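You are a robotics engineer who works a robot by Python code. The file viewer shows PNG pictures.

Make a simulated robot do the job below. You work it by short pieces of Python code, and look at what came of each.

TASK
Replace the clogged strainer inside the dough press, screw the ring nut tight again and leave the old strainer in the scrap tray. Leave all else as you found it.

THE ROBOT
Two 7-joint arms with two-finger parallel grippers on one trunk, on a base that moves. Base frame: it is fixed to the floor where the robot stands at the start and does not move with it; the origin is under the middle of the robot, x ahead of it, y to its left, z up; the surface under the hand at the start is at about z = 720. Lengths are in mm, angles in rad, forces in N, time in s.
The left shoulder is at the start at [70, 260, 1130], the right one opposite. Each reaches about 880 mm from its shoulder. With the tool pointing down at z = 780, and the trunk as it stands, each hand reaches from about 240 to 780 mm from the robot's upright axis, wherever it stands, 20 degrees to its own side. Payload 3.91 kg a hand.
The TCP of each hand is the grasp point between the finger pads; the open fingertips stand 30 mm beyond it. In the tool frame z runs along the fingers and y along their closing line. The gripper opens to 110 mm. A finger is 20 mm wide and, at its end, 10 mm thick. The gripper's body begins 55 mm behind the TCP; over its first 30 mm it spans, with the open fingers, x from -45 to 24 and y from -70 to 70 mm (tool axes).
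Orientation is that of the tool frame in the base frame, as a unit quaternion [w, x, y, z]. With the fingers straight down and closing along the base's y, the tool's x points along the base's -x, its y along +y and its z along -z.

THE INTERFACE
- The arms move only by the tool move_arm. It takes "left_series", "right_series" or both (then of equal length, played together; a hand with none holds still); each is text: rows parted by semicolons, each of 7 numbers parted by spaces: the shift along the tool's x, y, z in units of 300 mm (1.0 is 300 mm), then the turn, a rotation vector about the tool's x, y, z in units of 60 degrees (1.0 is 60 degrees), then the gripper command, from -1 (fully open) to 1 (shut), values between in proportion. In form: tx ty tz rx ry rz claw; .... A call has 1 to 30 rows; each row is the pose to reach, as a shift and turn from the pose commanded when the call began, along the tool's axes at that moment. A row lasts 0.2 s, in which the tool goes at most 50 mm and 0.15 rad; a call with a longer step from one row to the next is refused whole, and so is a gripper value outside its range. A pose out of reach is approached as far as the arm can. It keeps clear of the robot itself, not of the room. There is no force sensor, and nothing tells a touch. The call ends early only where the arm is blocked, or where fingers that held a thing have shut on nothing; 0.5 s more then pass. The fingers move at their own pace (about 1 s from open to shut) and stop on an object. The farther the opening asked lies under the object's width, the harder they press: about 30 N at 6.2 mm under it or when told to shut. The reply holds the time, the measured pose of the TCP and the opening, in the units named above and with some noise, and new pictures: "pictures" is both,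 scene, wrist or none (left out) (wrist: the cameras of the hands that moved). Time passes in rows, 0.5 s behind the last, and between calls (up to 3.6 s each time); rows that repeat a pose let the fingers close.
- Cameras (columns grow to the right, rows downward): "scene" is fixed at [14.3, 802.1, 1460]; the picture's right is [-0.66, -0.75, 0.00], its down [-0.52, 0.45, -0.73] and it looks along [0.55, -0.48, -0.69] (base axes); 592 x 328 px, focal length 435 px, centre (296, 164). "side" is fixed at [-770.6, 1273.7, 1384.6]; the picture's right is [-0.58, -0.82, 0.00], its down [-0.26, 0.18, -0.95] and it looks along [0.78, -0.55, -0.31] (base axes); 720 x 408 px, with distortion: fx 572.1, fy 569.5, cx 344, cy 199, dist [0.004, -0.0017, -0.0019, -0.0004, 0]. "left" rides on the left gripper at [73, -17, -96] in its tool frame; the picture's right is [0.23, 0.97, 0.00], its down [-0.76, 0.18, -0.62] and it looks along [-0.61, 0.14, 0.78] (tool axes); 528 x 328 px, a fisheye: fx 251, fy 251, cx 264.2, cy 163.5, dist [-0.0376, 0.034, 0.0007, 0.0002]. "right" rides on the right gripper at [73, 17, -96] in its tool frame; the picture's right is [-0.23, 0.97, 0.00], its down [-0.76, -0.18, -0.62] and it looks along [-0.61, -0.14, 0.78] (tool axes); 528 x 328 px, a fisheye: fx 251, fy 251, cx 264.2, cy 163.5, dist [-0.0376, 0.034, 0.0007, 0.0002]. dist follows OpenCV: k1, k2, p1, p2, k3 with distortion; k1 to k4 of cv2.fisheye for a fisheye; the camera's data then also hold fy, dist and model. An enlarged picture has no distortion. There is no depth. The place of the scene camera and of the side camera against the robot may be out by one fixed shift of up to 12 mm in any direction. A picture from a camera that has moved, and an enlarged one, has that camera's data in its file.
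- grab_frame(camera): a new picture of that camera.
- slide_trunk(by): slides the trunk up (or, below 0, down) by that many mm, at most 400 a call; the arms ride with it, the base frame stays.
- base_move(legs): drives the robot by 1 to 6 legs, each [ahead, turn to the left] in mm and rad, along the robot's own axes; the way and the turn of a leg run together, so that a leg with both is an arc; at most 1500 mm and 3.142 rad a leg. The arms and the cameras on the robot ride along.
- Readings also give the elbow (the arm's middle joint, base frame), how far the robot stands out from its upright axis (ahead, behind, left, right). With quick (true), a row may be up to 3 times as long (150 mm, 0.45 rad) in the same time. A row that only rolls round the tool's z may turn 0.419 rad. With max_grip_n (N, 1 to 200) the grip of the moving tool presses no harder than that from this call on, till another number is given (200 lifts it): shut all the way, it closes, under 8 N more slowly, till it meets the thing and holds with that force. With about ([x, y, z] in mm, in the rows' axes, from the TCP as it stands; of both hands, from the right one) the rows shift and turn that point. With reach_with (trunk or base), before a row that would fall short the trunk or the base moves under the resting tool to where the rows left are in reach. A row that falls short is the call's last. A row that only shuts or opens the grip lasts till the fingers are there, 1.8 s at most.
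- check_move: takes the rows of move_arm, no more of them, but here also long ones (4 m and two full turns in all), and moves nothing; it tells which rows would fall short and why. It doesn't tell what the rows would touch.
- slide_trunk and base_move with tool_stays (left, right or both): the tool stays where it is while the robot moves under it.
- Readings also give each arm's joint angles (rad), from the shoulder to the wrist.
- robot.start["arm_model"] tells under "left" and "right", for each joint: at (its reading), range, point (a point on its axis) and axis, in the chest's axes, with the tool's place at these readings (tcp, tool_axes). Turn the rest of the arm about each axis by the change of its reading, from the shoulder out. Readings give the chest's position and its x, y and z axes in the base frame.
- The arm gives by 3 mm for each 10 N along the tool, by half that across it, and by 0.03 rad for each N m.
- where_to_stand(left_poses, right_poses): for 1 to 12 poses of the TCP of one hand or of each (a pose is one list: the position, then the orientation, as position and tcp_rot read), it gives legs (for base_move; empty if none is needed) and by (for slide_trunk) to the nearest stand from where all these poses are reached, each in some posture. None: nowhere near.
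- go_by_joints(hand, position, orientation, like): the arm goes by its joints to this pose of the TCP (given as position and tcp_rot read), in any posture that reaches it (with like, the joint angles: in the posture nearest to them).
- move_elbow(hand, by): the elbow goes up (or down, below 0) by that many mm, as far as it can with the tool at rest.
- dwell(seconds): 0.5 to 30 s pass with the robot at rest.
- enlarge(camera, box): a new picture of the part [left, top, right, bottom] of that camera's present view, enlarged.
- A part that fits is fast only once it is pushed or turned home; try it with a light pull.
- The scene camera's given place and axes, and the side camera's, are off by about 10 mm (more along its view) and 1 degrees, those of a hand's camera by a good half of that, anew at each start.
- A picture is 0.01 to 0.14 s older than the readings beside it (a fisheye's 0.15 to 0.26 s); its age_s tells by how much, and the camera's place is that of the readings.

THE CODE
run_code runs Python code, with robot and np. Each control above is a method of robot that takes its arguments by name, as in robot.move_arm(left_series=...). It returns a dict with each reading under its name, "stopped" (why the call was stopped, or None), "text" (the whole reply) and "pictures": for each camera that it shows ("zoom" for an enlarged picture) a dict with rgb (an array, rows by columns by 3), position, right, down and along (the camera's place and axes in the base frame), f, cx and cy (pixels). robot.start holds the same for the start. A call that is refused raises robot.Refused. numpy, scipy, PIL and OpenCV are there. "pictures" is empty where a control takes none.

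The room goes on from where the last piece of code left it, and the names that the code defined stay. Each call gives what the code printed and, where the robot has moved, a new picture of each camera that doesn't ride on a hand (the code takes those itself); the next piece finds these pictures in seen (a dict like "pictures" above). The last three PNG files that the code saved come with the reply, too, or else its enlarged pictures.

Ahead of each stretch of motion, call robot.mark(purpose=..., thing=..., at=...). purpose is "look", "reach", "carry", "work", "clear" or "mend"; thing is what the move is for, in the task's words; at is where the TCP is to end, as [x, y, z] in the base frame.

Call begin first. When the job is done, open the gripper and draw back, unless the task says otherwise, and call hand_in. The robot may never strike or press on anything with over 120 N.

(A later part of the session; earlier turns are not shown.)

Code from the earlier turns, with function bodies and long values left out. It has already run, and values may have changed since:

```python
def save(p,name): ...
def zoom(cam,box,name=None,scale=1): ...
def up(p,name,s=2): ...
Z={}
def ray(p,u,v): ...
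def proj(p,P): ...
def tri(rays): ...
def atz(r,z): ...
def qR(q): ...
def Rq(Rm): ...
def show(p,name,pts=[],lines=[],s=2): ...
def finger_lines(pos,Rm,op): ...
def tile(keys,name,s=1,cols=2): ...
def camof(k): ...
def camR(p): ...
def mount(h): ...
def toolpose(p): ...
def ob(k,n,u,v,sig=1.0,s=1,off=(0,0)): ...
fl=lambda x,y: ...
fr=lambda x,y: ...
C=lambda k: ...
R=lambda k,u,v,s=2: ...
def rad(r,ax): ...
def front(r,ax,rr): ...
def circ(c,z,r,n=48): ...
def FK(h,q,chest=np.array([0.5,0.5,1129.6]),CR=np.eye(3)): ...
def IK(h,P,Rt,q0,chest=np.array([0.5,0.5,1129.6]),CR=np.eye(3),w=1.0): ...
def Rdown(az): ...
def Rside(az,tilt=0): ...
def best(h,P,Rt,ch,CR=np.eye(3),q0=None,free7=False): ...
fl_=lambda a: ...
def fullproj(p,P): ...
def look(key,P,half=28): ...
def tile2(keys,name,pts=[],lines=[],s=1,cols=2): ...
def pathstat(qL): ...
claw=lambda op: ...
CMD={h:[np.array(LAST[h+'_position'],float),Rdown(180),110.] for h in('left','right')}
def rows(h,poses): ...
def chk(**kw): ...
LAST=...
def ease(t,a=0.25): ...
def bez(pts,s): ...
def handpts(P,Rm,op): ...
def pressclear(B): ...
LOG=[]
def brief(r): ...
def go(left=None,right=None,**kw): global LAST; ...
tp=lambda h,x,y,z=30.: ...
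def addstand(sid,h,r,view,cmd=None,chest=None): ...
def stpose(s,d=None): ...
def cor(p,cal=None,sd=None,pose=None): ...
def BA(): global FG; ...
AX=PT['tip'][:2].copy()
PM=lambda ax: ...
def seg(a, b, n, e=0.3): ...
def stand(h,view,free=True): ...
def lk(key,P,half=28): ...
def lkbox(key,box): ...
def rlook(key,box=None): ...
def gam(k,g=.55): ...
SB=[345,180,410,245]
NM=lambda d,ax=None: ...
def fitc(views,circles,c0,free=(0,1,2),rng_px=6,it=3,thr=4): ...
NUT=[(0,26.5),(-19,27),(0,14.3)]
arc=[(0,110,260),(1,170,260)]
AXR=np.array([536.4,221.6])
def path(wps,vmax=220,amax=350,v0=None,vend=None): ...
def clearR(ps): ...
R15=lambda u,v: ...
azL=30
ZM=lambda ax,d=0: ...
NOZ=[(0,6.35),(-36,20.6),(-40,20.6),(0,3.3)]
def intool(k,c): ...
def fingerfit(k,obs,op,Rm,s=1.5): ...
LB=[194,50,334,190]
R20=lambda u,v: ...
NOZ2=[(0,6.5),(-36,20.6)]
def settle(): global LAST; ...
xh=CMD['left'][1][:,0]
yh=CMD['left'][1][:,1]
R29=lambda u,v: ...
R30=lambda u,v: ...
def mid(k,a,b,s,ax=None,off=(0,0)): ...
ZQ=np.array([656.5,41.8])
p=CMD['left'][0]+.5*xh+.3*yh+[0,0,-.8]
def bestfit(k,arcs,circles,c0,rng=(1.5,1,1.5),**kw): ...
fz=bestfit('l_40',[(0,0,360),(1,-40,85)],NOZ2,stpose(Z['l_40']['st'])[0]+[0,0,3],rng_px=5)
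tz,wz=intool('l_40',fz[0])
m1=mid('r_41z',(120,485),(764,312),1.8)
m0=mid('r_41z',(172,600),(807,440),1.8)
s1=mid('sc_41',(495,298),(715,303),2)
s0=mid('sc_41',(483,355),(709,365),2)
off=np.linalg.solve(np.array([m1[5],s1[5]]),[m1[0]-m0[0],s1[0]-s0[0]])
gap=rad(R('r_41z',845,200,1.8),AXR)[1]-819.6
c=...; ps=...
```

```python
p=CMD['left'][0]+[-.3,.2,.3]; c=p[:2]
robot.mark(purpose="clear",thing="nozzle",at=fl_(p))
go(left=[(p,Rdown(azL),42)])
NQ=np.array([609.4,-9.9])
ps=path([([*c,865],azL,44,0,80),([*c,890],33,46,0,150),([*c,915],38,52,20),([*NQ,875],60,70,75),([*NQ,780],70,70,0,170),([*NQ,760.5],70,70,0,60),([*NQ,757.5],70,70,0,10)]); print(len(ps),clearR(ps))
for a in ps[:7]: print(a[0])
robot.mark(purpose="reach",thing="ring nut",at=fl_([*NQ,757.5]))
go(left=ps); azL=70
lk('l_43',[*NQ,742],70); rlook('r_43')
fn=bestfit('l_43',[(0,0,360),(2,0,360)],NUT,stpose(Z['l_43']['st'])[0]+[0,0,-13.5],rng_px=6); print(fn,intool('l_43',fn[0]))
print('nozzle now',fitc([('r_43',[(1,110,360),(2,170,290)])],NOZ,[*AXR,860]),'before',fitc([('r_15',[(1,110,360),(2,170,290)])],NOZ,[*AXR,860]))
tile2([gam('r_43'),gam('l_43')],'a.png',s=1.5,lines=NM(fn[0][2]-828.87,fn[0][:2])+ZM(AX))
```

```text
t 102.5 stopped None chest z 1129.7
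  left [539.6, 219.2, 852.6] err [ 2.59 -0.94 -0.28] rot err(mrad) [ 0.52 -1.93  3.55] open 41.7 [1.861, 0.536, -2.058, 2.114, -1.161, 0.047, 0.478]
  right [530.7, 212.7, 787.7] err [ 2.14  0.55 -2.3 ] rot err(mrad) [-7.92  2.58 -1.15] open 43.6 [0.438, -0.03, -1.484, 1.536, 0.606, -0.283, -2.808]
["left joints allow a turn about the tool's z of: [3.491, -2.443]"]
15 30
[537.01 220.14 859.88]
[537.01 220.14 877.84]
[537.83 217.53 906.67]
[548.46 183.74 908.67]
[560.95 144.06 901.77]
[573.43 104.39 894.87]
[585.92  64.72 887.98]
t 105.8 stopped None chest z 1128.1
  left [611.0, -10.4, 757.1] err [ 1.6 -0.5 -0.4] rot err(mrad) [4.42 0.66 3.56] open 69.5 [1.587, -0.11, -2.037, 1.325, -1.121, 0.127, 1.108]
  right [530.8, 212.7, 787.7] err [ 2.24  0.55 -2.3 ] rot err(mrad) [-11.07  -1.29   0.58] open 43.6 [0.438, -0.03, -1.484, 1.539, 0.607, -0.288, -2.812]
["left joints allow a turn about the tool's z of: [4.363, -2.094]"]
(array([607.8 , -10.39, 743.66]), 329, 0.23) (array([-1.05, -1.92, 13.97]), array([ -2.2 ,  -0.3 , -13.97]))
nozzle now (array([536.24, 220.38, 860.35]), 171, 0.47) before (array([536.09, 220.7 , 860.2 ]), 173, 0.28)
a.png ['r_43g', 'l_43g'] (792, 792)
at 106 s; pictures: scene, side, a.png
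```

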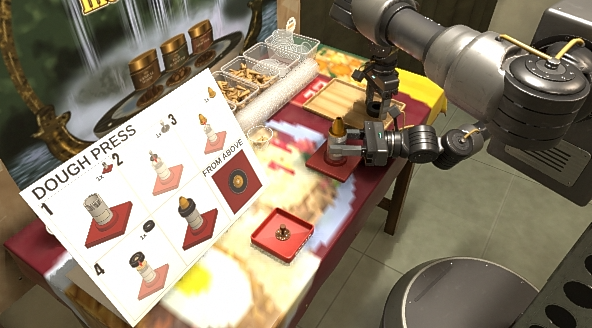

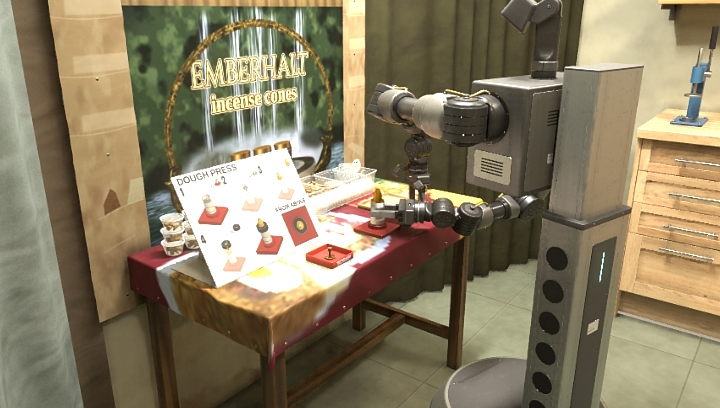

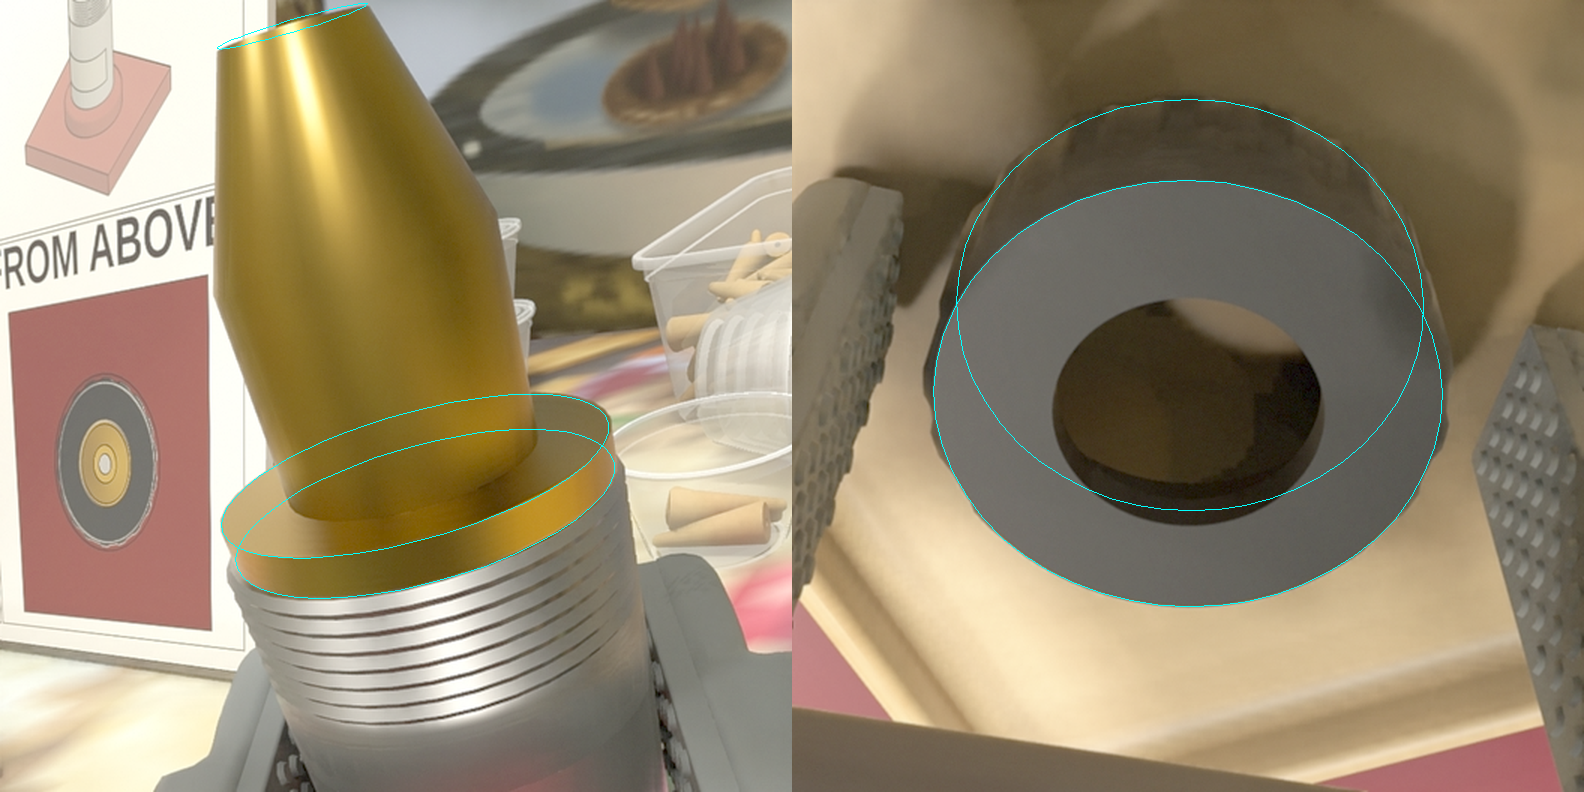

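```python
p=CMD['left'][0]+[-2.2,-.45,-.5]
go(left=[(p,Rdown(azL),63),(p,Rdown(azL),0)])
lk('l_44',[*NQ,742],70)
fn=bestfit('l_44',[(0,0,360),(2,0,360)],NUT,stpose(Z['l_44']['st'])[0]+[0,0,-13],rng_px=6); tn=intool('l_44',fn[0])[0]; print(fn,tn)
if 54<LAST['left_opening']<58 and np.abs(tn[:2]).max()<1.2:
    CC=np.array([537.3,220.5]); c=CC-(Rdown(167)@tn)[:2]; zt=852+tn[2]
    ps=path([([*p[:2],771],azL,0,0,70),([*p[:2],890],95,0,70),([*c,925],155,0,20),([*c,890],164,0,0,120),([*c,zt+2.5],167,0,0,50),([*c,zt],167,0,0,12)]); print(len(ps),clearR(ps),c,zt)
    for a in ps[-10:]: print(a[0])
    r=chk(left=ps)
    if 'every row' in r['text']:
        robot.mark(purpose="carry",thing="ring nut",at=fl_([*c,zt]))
        go(left=ps); azL=167; settle()
        rlook('r_45');lk('l_45',[*AX,850],70);lk('sc_45',[*AX,835],27);lk('si_45',[*AX,850],33)
        tile2([gam('r_45'),gam('l_45')],'a.png',s=1.8,lines=NM(852-828.87)+ZM(AX));tile2([gam('sc_45'),'si_45'],'b.png',s=2,cols=1)
```

```text
t 106.9 stopped None chest z 1128.1
  left [607.3, -10.3, 755.5] err [ 0.1   0.05 -1.5 ] rot err(mrad) [ 2.79 -0.49  3.56] open 55.5 [1.583, -0.108, -2.035, 1.337, -1.121, 0.119, 1.115]
  right [530.8, 212.7, 787.7] err [ 2.24  0.55 -2.3 ] rot err(mrad) [-12.37   0.72  -1.87] open 43.6 [0.438, -0.03, -1.484, 1.539, 0.607, -0.286, -2.812]
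["left joints allow a turn about the tool's z of: [4.363, -1.92]"]
(array([606.68, -10.24, 744.39]), 337, 0.23) [-0.09 -0.24 12.08]
19 25 [537.26 220.75] 864.0844990692357
[567.68 120.22 909.78]
[559.04 148.8  914.1 ]
[550.39 177.38 918.43]
[542.01 205.08 922.46]
[537.44 220.15 911.37]
[537.26 220.75 892.34]
[537.26 220.75 882.38]
[537.26 220.75 872.86]
[537.26 220.75 866.25]
[537.26 220.75 864.08]
every row is in reach
t 111.1 stopped None chest z 1128.5
  left [536.8, 222.3, 864.9] err [-0.46  1.55  0.82] rot err(mrad) [ 1.76 -2.21 -2.49] open 55.5 [1.878, 0.552, -2.037, 2.135, -1.178, 0.063, 2.878]
  right [530.8, 212.7, 787.7] err [ 2.24  0.55 -2.3 ] rot err(mrad) [-8.49  1.29 -0.57] open 43.6 [0.438, -0.03, -1.484, 1.538, 0.606, -0.284, -2.81]
["left joints allow a turn about the tool's z of: [5.934, 0.0]"]
t 111.6 stopped None chest z 1128.5
  left [537.0, 222.3, 865.1] err [-0.26  1.55  1.02] rot err(mrad) [ 1.76 -2.21 -2.49] open 55.5 [1.878, 0.552, -2.037, 2.133, -1.178, 0.065, 2.876]
  right [530.8, 212.7, 787.7] err [ 2.24  0.55 -2.3 ] rot err(mrad) [-7.92  2.58 -1.15] open 43.6 [0.438, -0.03, -1.484, 1.538, 0.606, -0.284, -2.81]
a.png ['r_45g', 'l_45g'] (950, 950)
b.png ['sc_45g', 'si_45'] (1440, 822)
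at 112 s; pictures: scene, side, a.png, b.png
```

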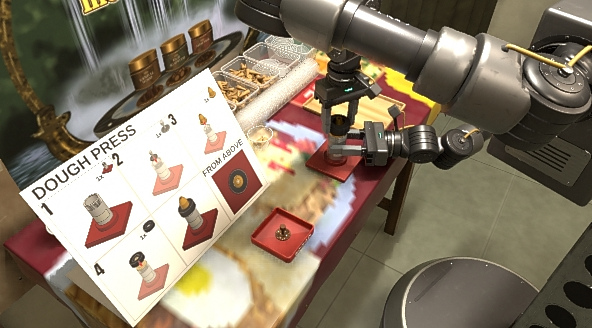

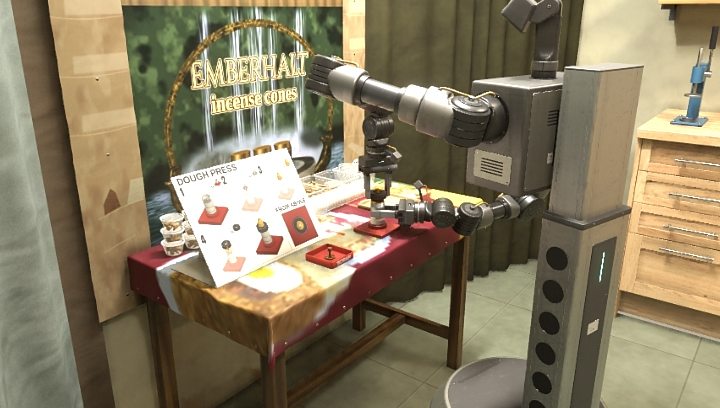

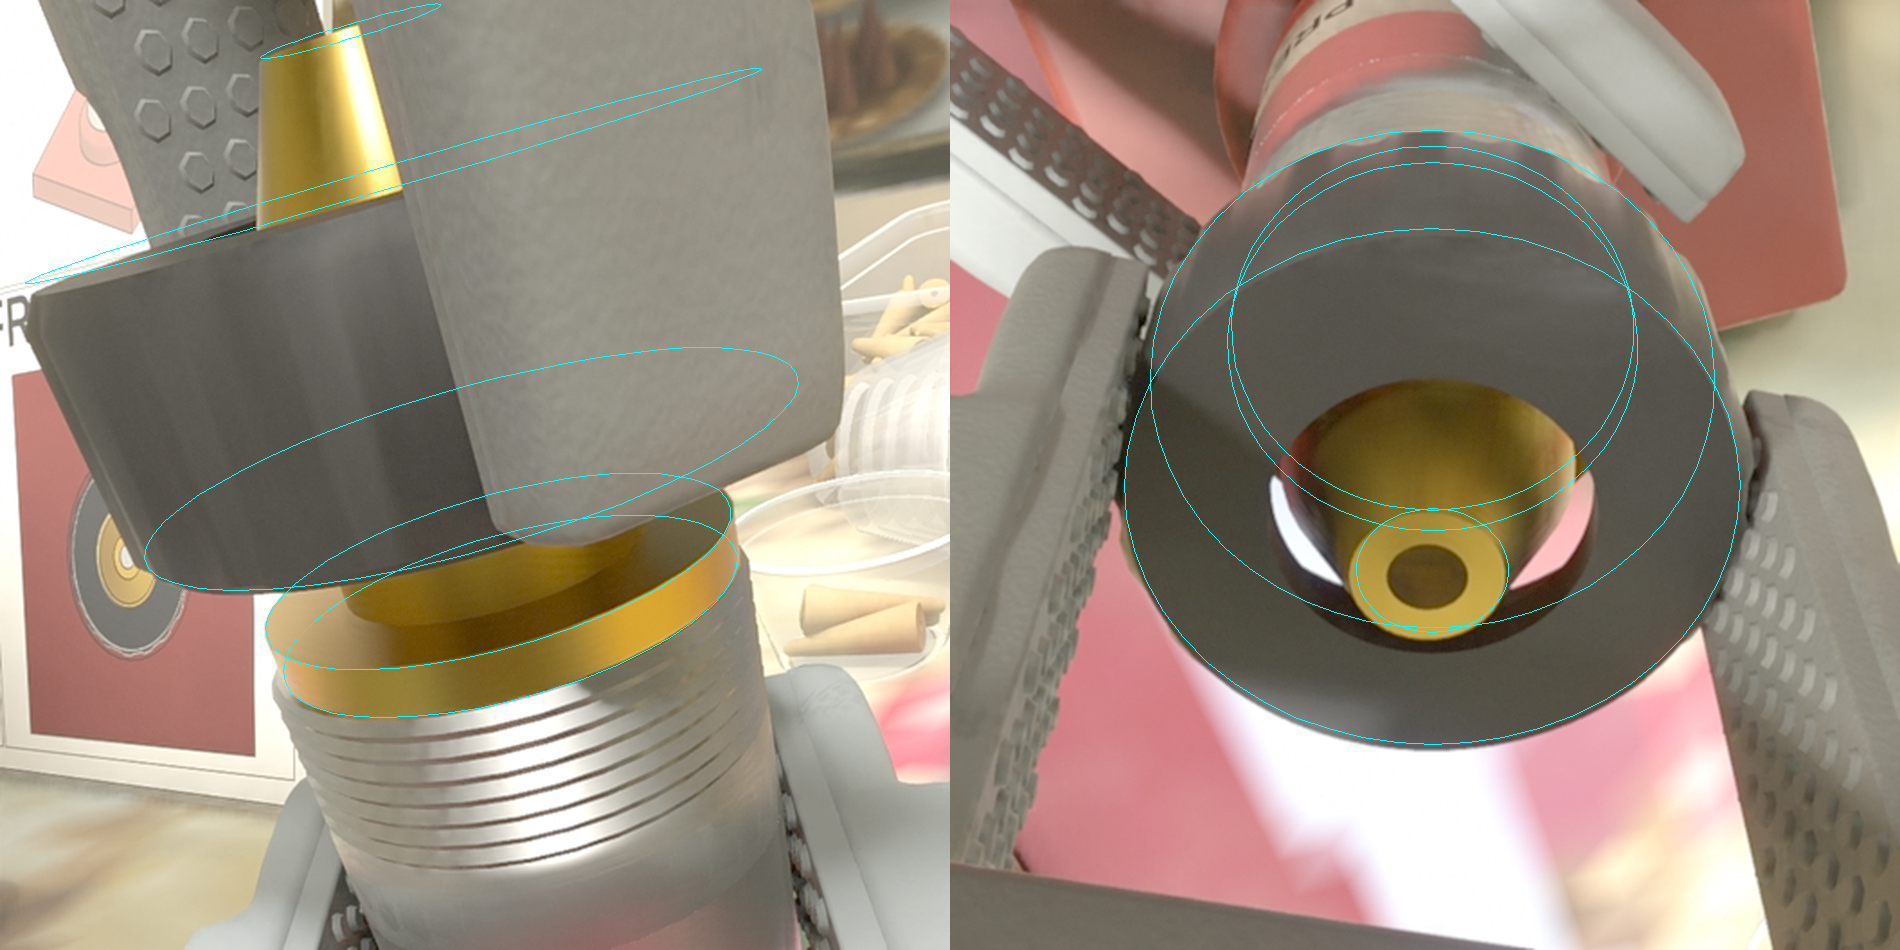

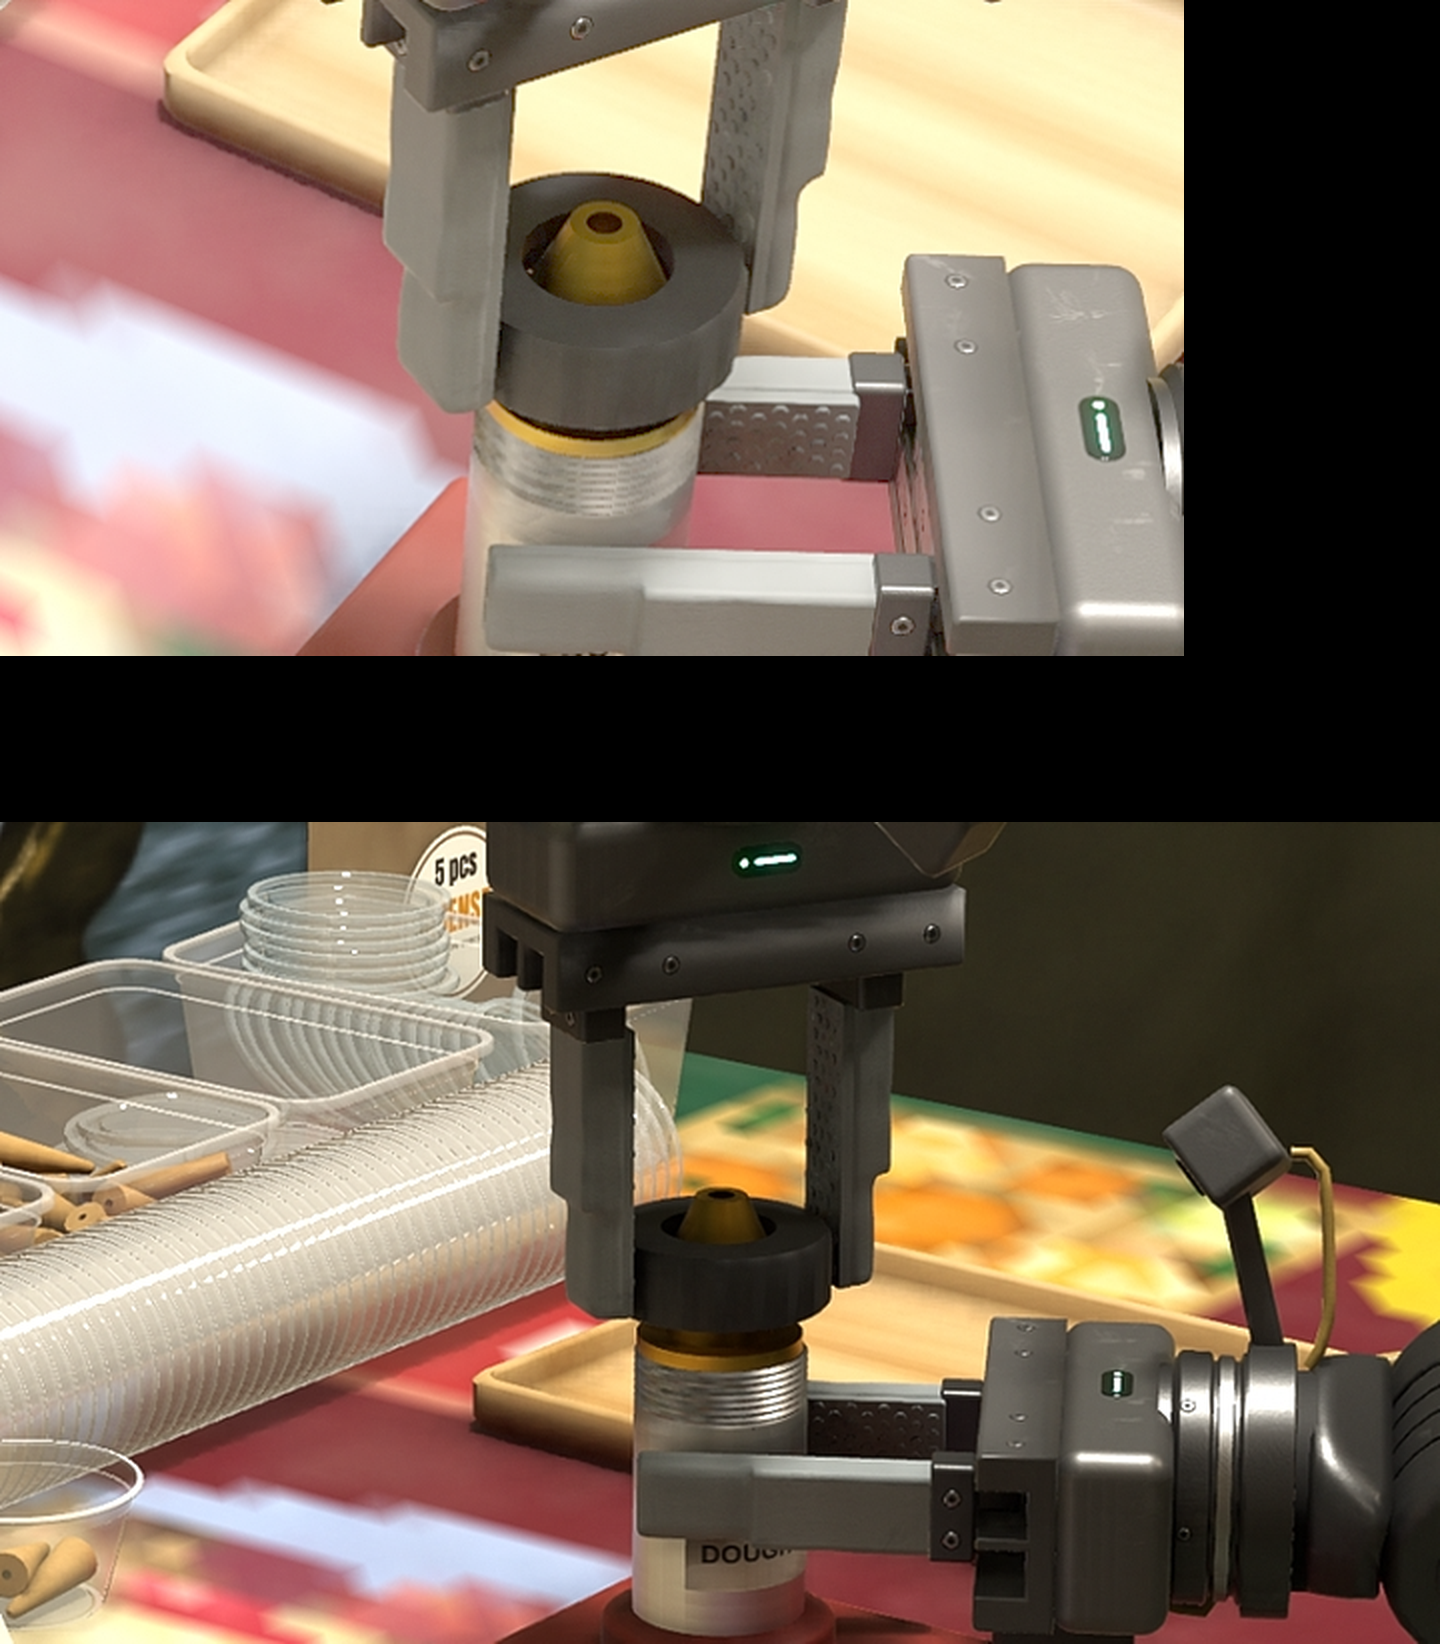

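```python
fn=bestfit('l_45',[(0,0,360),(2,0,360)],NUT,stpose(Z['l_45']['st'])[0]+[0,0,-12],rng_px=5); print(fn,intool('l_45',fn[0]))
fr_=fitc([('r_45',[(0,150,235),(1,170,235)])],NUT,[*AXR,851.8],rng_px=6); print('right cam',fr_)
ztop=fr_[0][2]+.15
tipl=atz(R('l_45',1427-950,577,1.8),fn[0][2]+860-ztop); print('nut - tip (left cam)',fn[0]-tipl)
a=fitc([('sc_45',[(0,80,230),(0,290,380),(2,0,360)])],NUT,[*AX,ztop],free=(0,1),rng_px=3); t=atz(R('sc_45',603,222),860); print('scene nut',a,'tip',t,a[0]-t)
print(mid('sc_45',(523,260),(674,264),2),mid('sc_45',(570,221),(637,223),2))
```

```text
(array([536.95, 221.08, 852.57]), 303, 0.24) (array([-0.14, -0.24, 12.07]), array([  0.09,  -0.29, -12.07]))
right cam (array([536.37, 220.41, 851.85]), 56, 0.28)
nut - tip (left cam) [ 0.3   0.47 -8.  ]
scene nut (array([537.42, 221.98, 852.  ]), 235, 0.27) tip [537.79 221.22 860.  ] [-0.37  0.76 -8.  ]
(-0.94, 'r', 14.12, 'z', 851.6500000000001, array([-0.75, -0.67])) (-0.69, 'r', 6.22, 'z', 860.95, array([-0.75, -0.67]))
at 112 s; pictures: none, as the robot has not moved
```

```python
c=CMD['left'][0][:2]+[-.1,-.15]
ps=[(np.array([*c,z]),Rdown(azL),0) for z in (862.5,859.5,856.5,853.5,850.5,848.3,846.8,845.8,845.6)]
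robot.mark(purpose="carry",thing="ring nut",at=fl_(ps[-1][0]))
go(left=ps)
arc2=[(0,130,235),(1,170,235)]
def nuth(k,g,arcs=None):
    res=[fitc([(k,arcs or arc2)],NUT,[*AXR,828.72+g+d],rng_px=5) for d in(-1,-.5,0,.5,1,2)]
    b=max(res,key=lambda a:a[1]/(1+a[2])); print(k,'nut up',round(b[0][2]-828.72,2),b); return b[0][2]-828.72
rlook('r_46');lk('l_46',[*AX,835],70); h=nuth('r_46',6)
fn=bestfit('l_46',[(0,0,360),(2,0,360)],NUT,stpose(Z['l_46']['st'])[0]+[0,0,-12],rng_px=5); print(fn,intool('l_46',fn[0]))
tile2([gam('r_46'),gam('l_46')],'a.png',s=1.5,lines=NM(h))
```

```text
t 113.6 stopped None chest z 1128.5
  left [538.2, 221.0, 847.1] err [1.04 0.4  1.5 ] rot err(mrad) [ 1.76 -2.21 -2.49] open 54.9 [1.836, 0.546, -2.046, 2.114, -1.168, 0.026, 2.862]
  right [530.8, 212.7, 787.7] err [ 2.24  0.55 -2.3 ] rot err(mrad) [-7.92  0.    0.  ] open 43.6 [0.438, -0.03, -1.482, 1.536, 0.604, -0.284, -2.808]
["left joints allow a turn about the tool's z of: [5.934, -0.175]"]
r_46 nut up 6.12 (array([536.15, 221.6 , 834.84]), 76, 0.21)
(array([535.9 , 220.96, 835.16]), 242, 0.21) (array([ 1.51, -0.22, 11.73]), array([ -1.51,   0.1 , -11.73]))
a.png ['r_46g', 'l_46g'] (792, 792)
at 114 s; pictures: scene, side, a.png
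```

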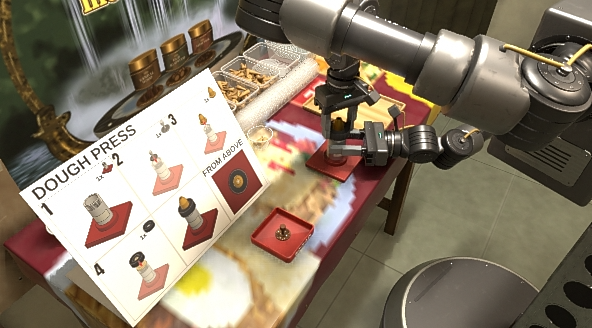

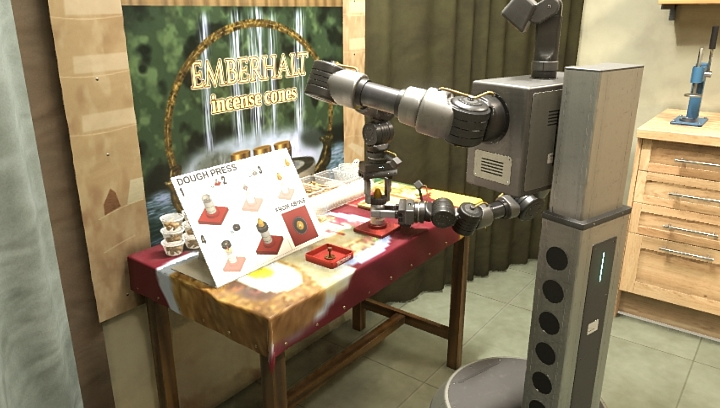

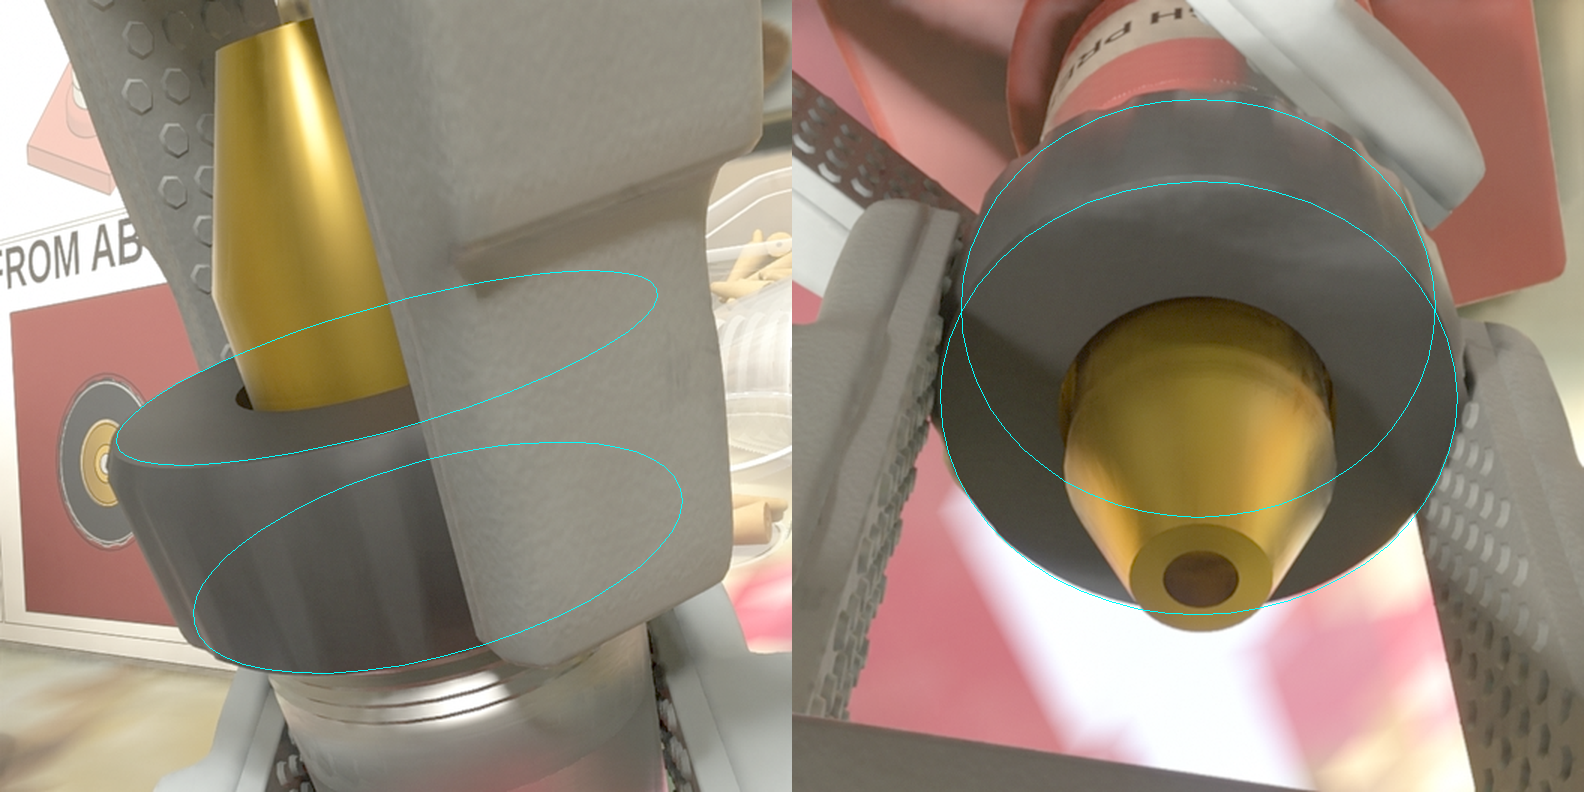

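```python
for r_,c_ in LOG[-12:]: print(c_['left'][0],FK('left',r_['left_joint angles'],np.array([91,0,1130]))[0]-c_['left'][0],np.array(r_['left_position'])-c_['left'][0])
for k,d in(('l_45',864.9),('l_46',846.9)):
    pass
t45=atz(R('l_45',1427-950,577,1.8),860.57); t46=atz(R('l_46',1200.5-792,578.5,1.5),860.17)
print('tip in tool',intool('l_45',t45),intool('l_46',t46))
fn=fitc([('l_46',[(0,0,360),(2,100,220)])],NUT,fn[0],rng_px=3); print(fn,intool('l_46',fn[0]))
lk('sc_46',[*AX,835],27)
tile2([gam('l_45'),gam('l_46')],'a.png',s=1.8,lines=[circ(fn[0],fn[0][2],26.5),circ(fn[0],fn[0][2],14.3)])
tile2([gam('sc_45'),gam('sc_46')],'b.png',s=1.5,cols=1)
```

```text
[538.65 220.65 865.  ] [-0.44  0.73  0.98] [0.85 1.05 0.9 ]
[538.31 220.87 851.2 ] [-0.79 -0.44  1.46] [1.19 0.23 0.3 ]
[538.31 220.87 849.4 ] [-0.27 -0.91  2.13] [ 0.69 -0.17  1.1 ]
[656.5  41.8 765.3] [-0.65  0.22  1.96] [ 0.  -1.2  1.5]
[657.08  41.79 764.5 ] [-0.46  0.4   1.93] [ 0.12 -0.19  0.7 ]
[536.61 219.95 863.58] [-1.    0.63  1.69] [-0.51  1.75  0.42]
[537.31 219.94 852.58] [-0.54  0.5   2.07] [0.29 0.66 2.52]
[537.01 220.14 852.88] [ 1.05 -0.37  1.48] [ 2.59 -0.94 -0.28]
[609.4  -9.9 757.5] [ 0.35 -0.19  1.11] [ 1.6 -0.5 -0.4]
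[607.2  -10.35 757.  ] [-1.08  0.03 -0.28] [ 0.1   0.05 -1.5 ]
[537.26 220.75 864.08] [-1.57  0.54  1.07] [-0.46  1.55  0.82]
[537.16 220.6  845.6 ] [-0.24  0.21  2.18] [1.04 0.4  1.5 ]
tip in tool (array([ 0.04, -0.78,  4.07]), array([-0.21, -0.76, -4.07])) (array([  1.59,  -0.09, -13.28]), array([-1.59,  0.3 , 13.27]))
(array([535.87, 220.95, 835.21]), 187, 0.25) (array([ 1.54, -0.23, 11.69]), array([ -1.53,   0.1 , -11.69]))
a.png ['l_45g', 'l_46g'] (950, 950)
b.png ['sc_45g', 'sc_46g'] (888, 492)
at 114 s; pictures: a.png, b.png
```

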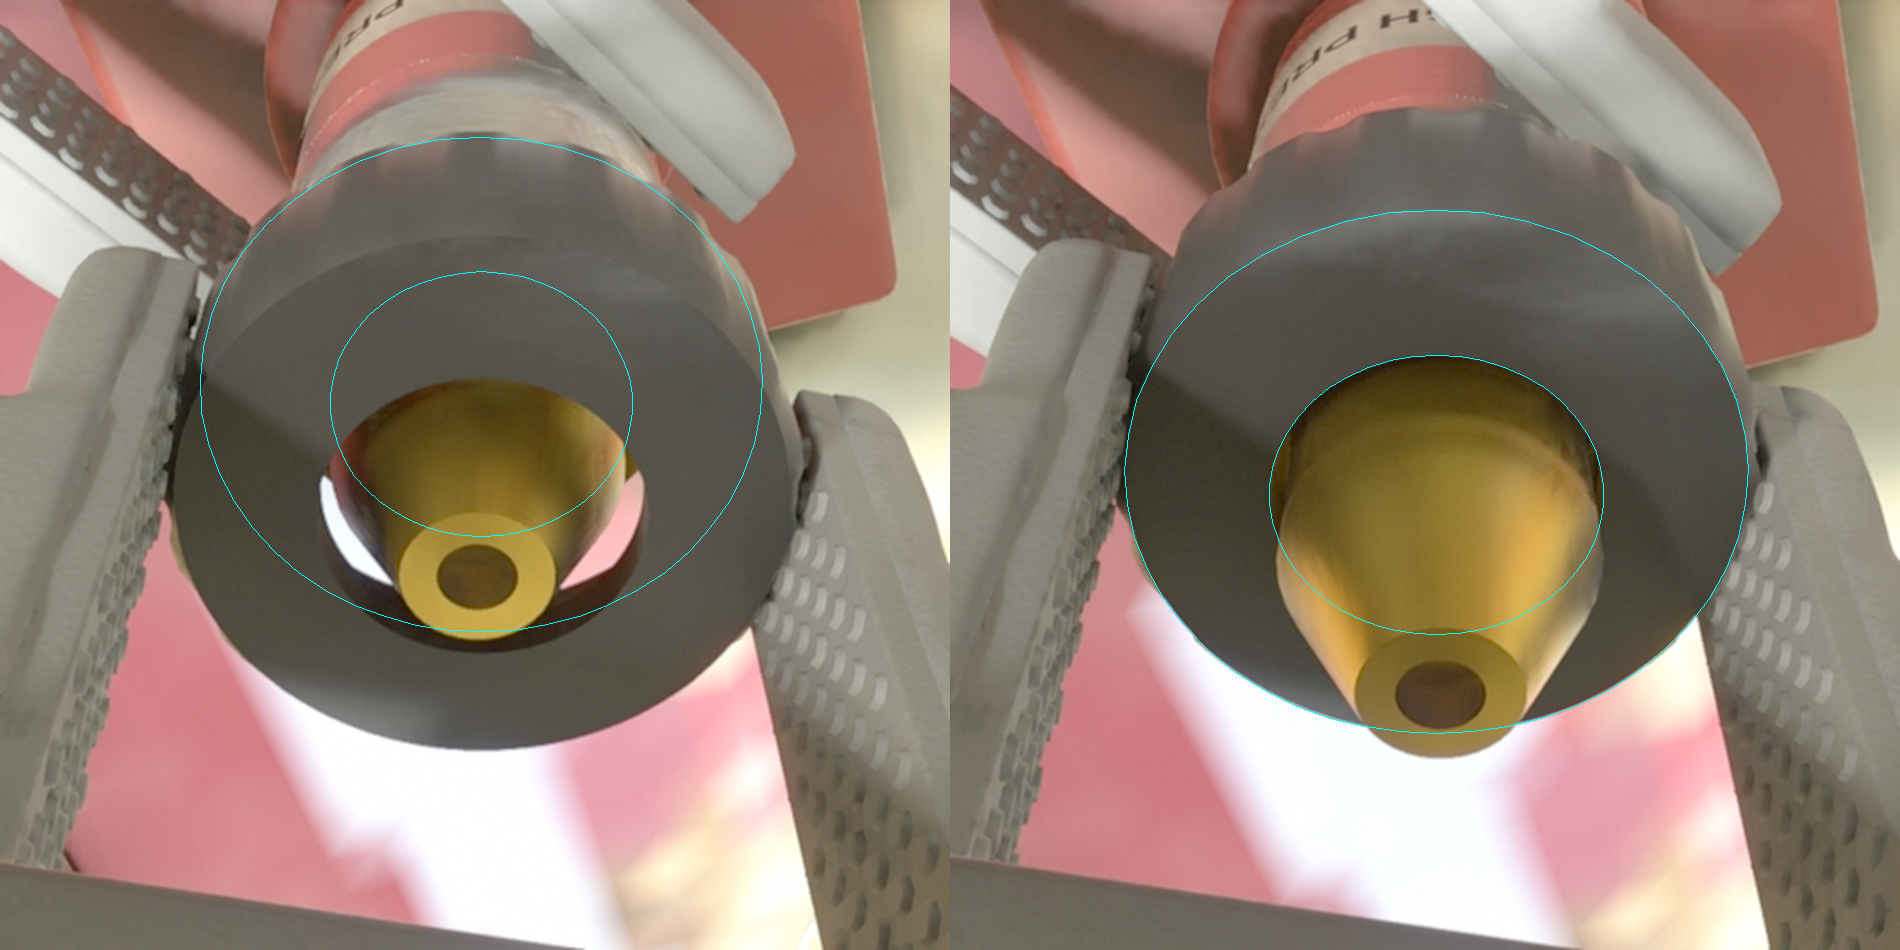

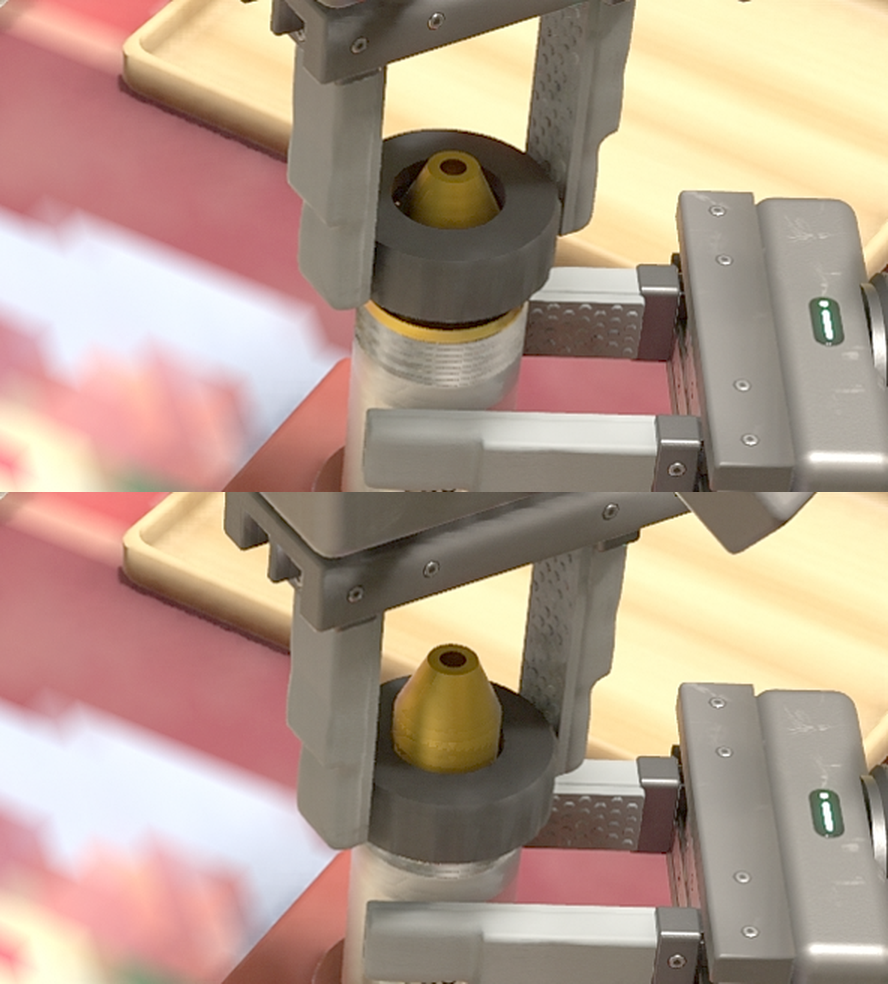

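```python
CC=np.array([536.6,220.75])
def turn(a0,a1,z0,z1,n,off=0.,e=.15):
    out=[]
    for i in range(n):
        s=ease((i+1)/n,e); a=a0+(a1-a0)*s; Rm=Rdown(a); out.append((np.array([*CC,z0+(z1-z0)*s])-off*Rm[:,0],Rm,0))
    return out
ps=turn(167,-163,845.5,843.7,19,1.0)
robot.mark(purpose="work",thing="ring nut",at=fl_(ps[-1][0]))
go(left=ps); azL=-163
rlook('r_47');lk('l_47',[*AX,835],70); h=nuth('r_47',4.3,arc)
fn=bestfit('l_47',[(0,0,360),(2,0,360)],NUT,stpose(Z['l_47']['st'])[0]+[0,0,-12],rng_px=5); print(fn,intool('l_47',fn[0]))
tile2([gam('r_47'),gam('l_47')],'a.png',s=1.5,lines=NM(h))
```

```text
t 117.9 stopped None chest z 1130.9
  left [539.0, 219.9, 845.2] err [ 1.44 -1.14  1.5 ] rot err(mrad) [ 2.27 -1.68  1.6 ] open 54.9 [1.916, 0.503, -2.187, 2.119, -1.038, 0.038, -2.885]
  right [530.7, 212.6, 787.7] err [ 2.14  0.45 -2.3 ] rot err(mrad) [-7.92  2.58 -1.15] open 43.6 [0.438, -0.03, -1.484, 1.536, 0.606, -0.284, -2.81]
["left joints allow a turn about the tool's z of: [0.175, -5.934]"]
r_47 nut up 4.32 (array([536.2 , 221.51, 833.04]), 103, 0.21)
(array([536.4 , 220.21, 833.51]), 243, 0.25) (array([ 1.55, -0.22, 11.69]), array([ -1.4 ,  -0.68, -11.69]))
a.png ['r_47g', 'l_47g'] (792, 792)
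at 118 s; pictures: scene, side, a.png
```

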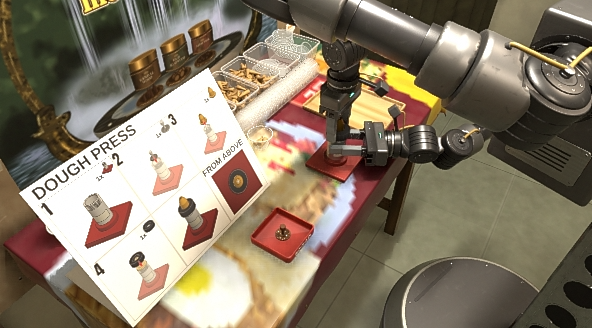

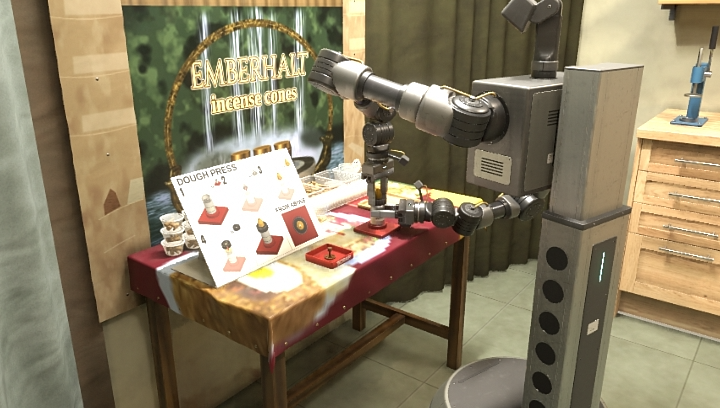

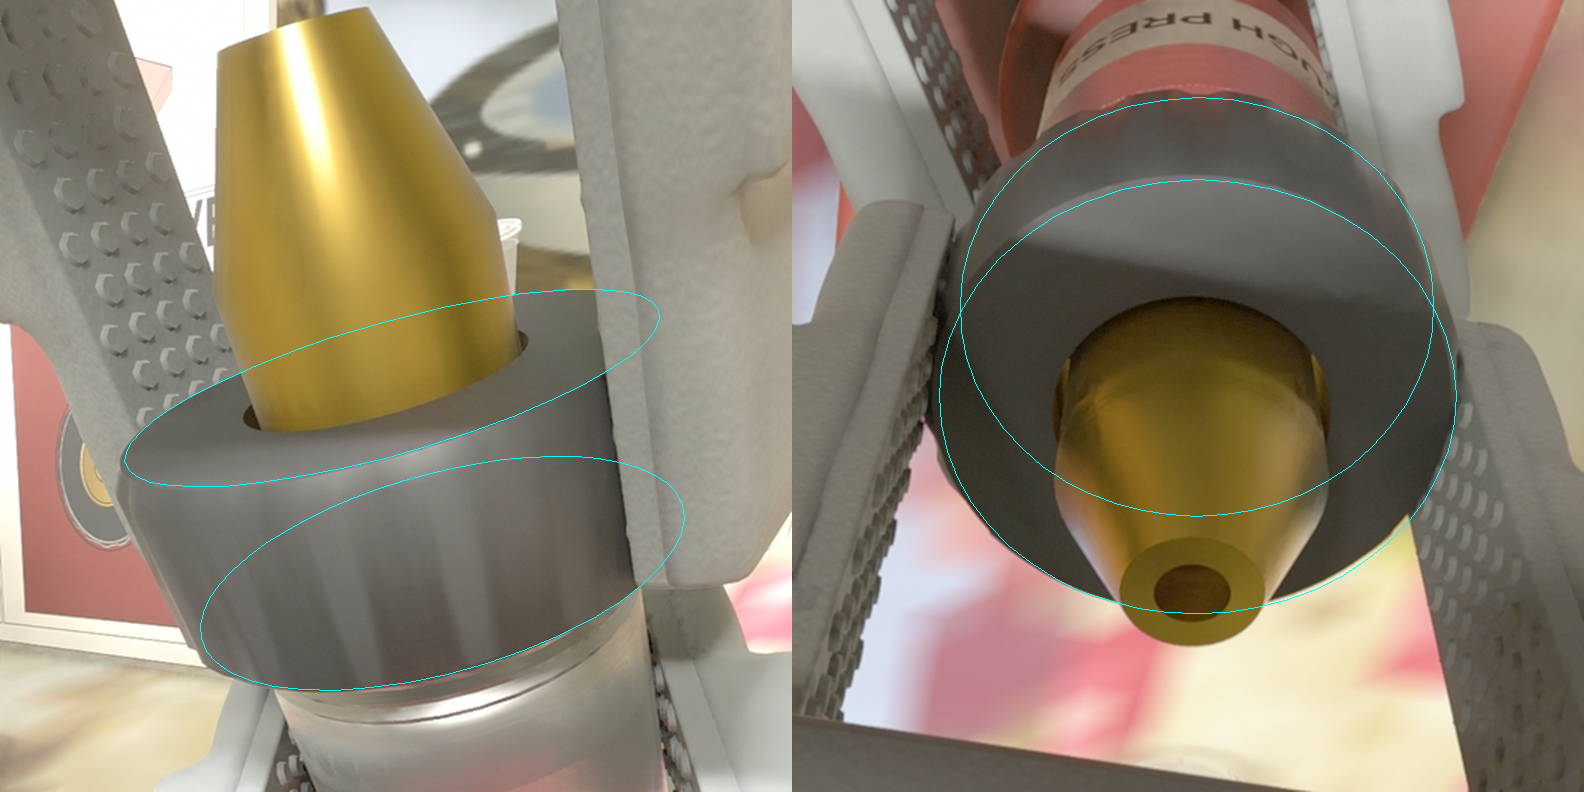

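```python
for i in range(2):
    z=841.3+h; P=np.array([*CC,z])
    robot.mark(purpose="work",thing="ring nut",at=fl_(P))
    go(left=[(P,Rdown(azL),70)]*2+seg((P,azL,70),(P,167,70),18,.15)+[(P,Rdown(167),0)]); azL=167
    if LAST['stopped'] or not 54<LAST['left_opening']<58: break
    ps=turn(167,-163,z,z-2.1,19)
    robot.mark(purpose="work",thing="ring nut",at=fl_(ps[-1][0]))
    go(left=ps); azL=-163
    k='r_%d'%(48+i); rlook(k); h0=h; h=nuth(k,h-1.83,arc)
    if LAST['stopped'] or abs(h0-h-1.83)>.4: break
lkbox('si_49',SB)
tile2([gam('r_ref'),gam(k)],'a.png',s=1.5,lines=NM(0)); show(C('si_49'),'b.png',lines=NM(0))
```

```text
t 123.7 stopped None chest z 1130.7
  left [538.5, 219.7, 844.7] err [ 1.9  -1.05 -0.92] rot err(mrad) [ 0.23  1.99 -0.5 ] open 54.9 [1.759, 0.571, -1.932, 2.108, -1.269, 0.009, 2.854]
  right [530.7, 212.6, 787.7] err [ 2.14  0.45 -2.3 ] rot err(mrad) [-7.92  2.58 -1.15] open 43.5 [0.438, -0.03, -1.484, 1.538, 0.606, -0.284, -2.81]
["left joints allow a turn about the tool's z of: [5.934, -0.175]"]
t 127.8 stopped None chest z 1130.7
  left [537.0, 220.1, 843.2] err [ 0.4  -0.65 -0.32] rot err(mrad) [-2.27  1.68 -2.36] open 54.9 [1.908, 0.503, -2.183, 2.117, -1.044, 0.035, -2.88]
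  right [530.7, 212.6, 787.7] err [ 2.14  0.45 -2.3 ] rot err(mrad) [-8.49  1.29 -0.57] open 43.5 [0.438, -0.03, -1.484, 1.538, 0.606, -0.284, -2.81]
["left joints allow a turn about the tool's z of: [0.175, -5.934]"]
r_48 nut up 2.54 (array([536.15, 221.43, 831.26]), 102, 0.25)
t 133.6 stopped None chest z 1128.2
  left [536.7, 220.1, 843.7] err [ 0.1  -0.65 -0.14] rot err(mrad) [-1.99  0.23 -4.47] open 54.9 [1.766, 0.567, -1.944, 2.11, -1.26, 0.005, 2.861]
  right [530.7, 212.7, 787.7] err [ 2.14  0.55 -2.3 ] rot err(mrad) [-9.78  1.87  0.72] open 43.4 [0.438, -0.03, -1.484, 1.539, 0.606, -0.286, -2.81]
["left joints allow a turn about the tool's z of: [5.934, -0.175]"]
t 137.8 stopped None chest z 1129.5
  left [536.5, 220.4, 841.0] err [-0.1  -0.35 -0.74] rot err(mrad) [-1.98 -0.3   1.6 ] open 54.9 [1.904, 0.499, -2.187, 2.115, -1.04, 0.03, -2.883]
  right [530.7, 212.7, 787.7] err [ 2.14  0.55 -2.3 ] rot err(mrad) [-9.78  4.45 -0.43] open 43.6 [0.438, -0.03, -1.484, 1.534, 0.606, -0.283, -2.808]
["left joints allow a turn about the tool's z of: [0.175, -5.934]"]
r_49 nut up 0.73 (array([536.14, 221.39, 829.45]), 99, 0.25)
a.png ['r_refg', 'r_49g'] (792, 792)
at 138 s; pictures: scene, side, a.png, b.png
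```

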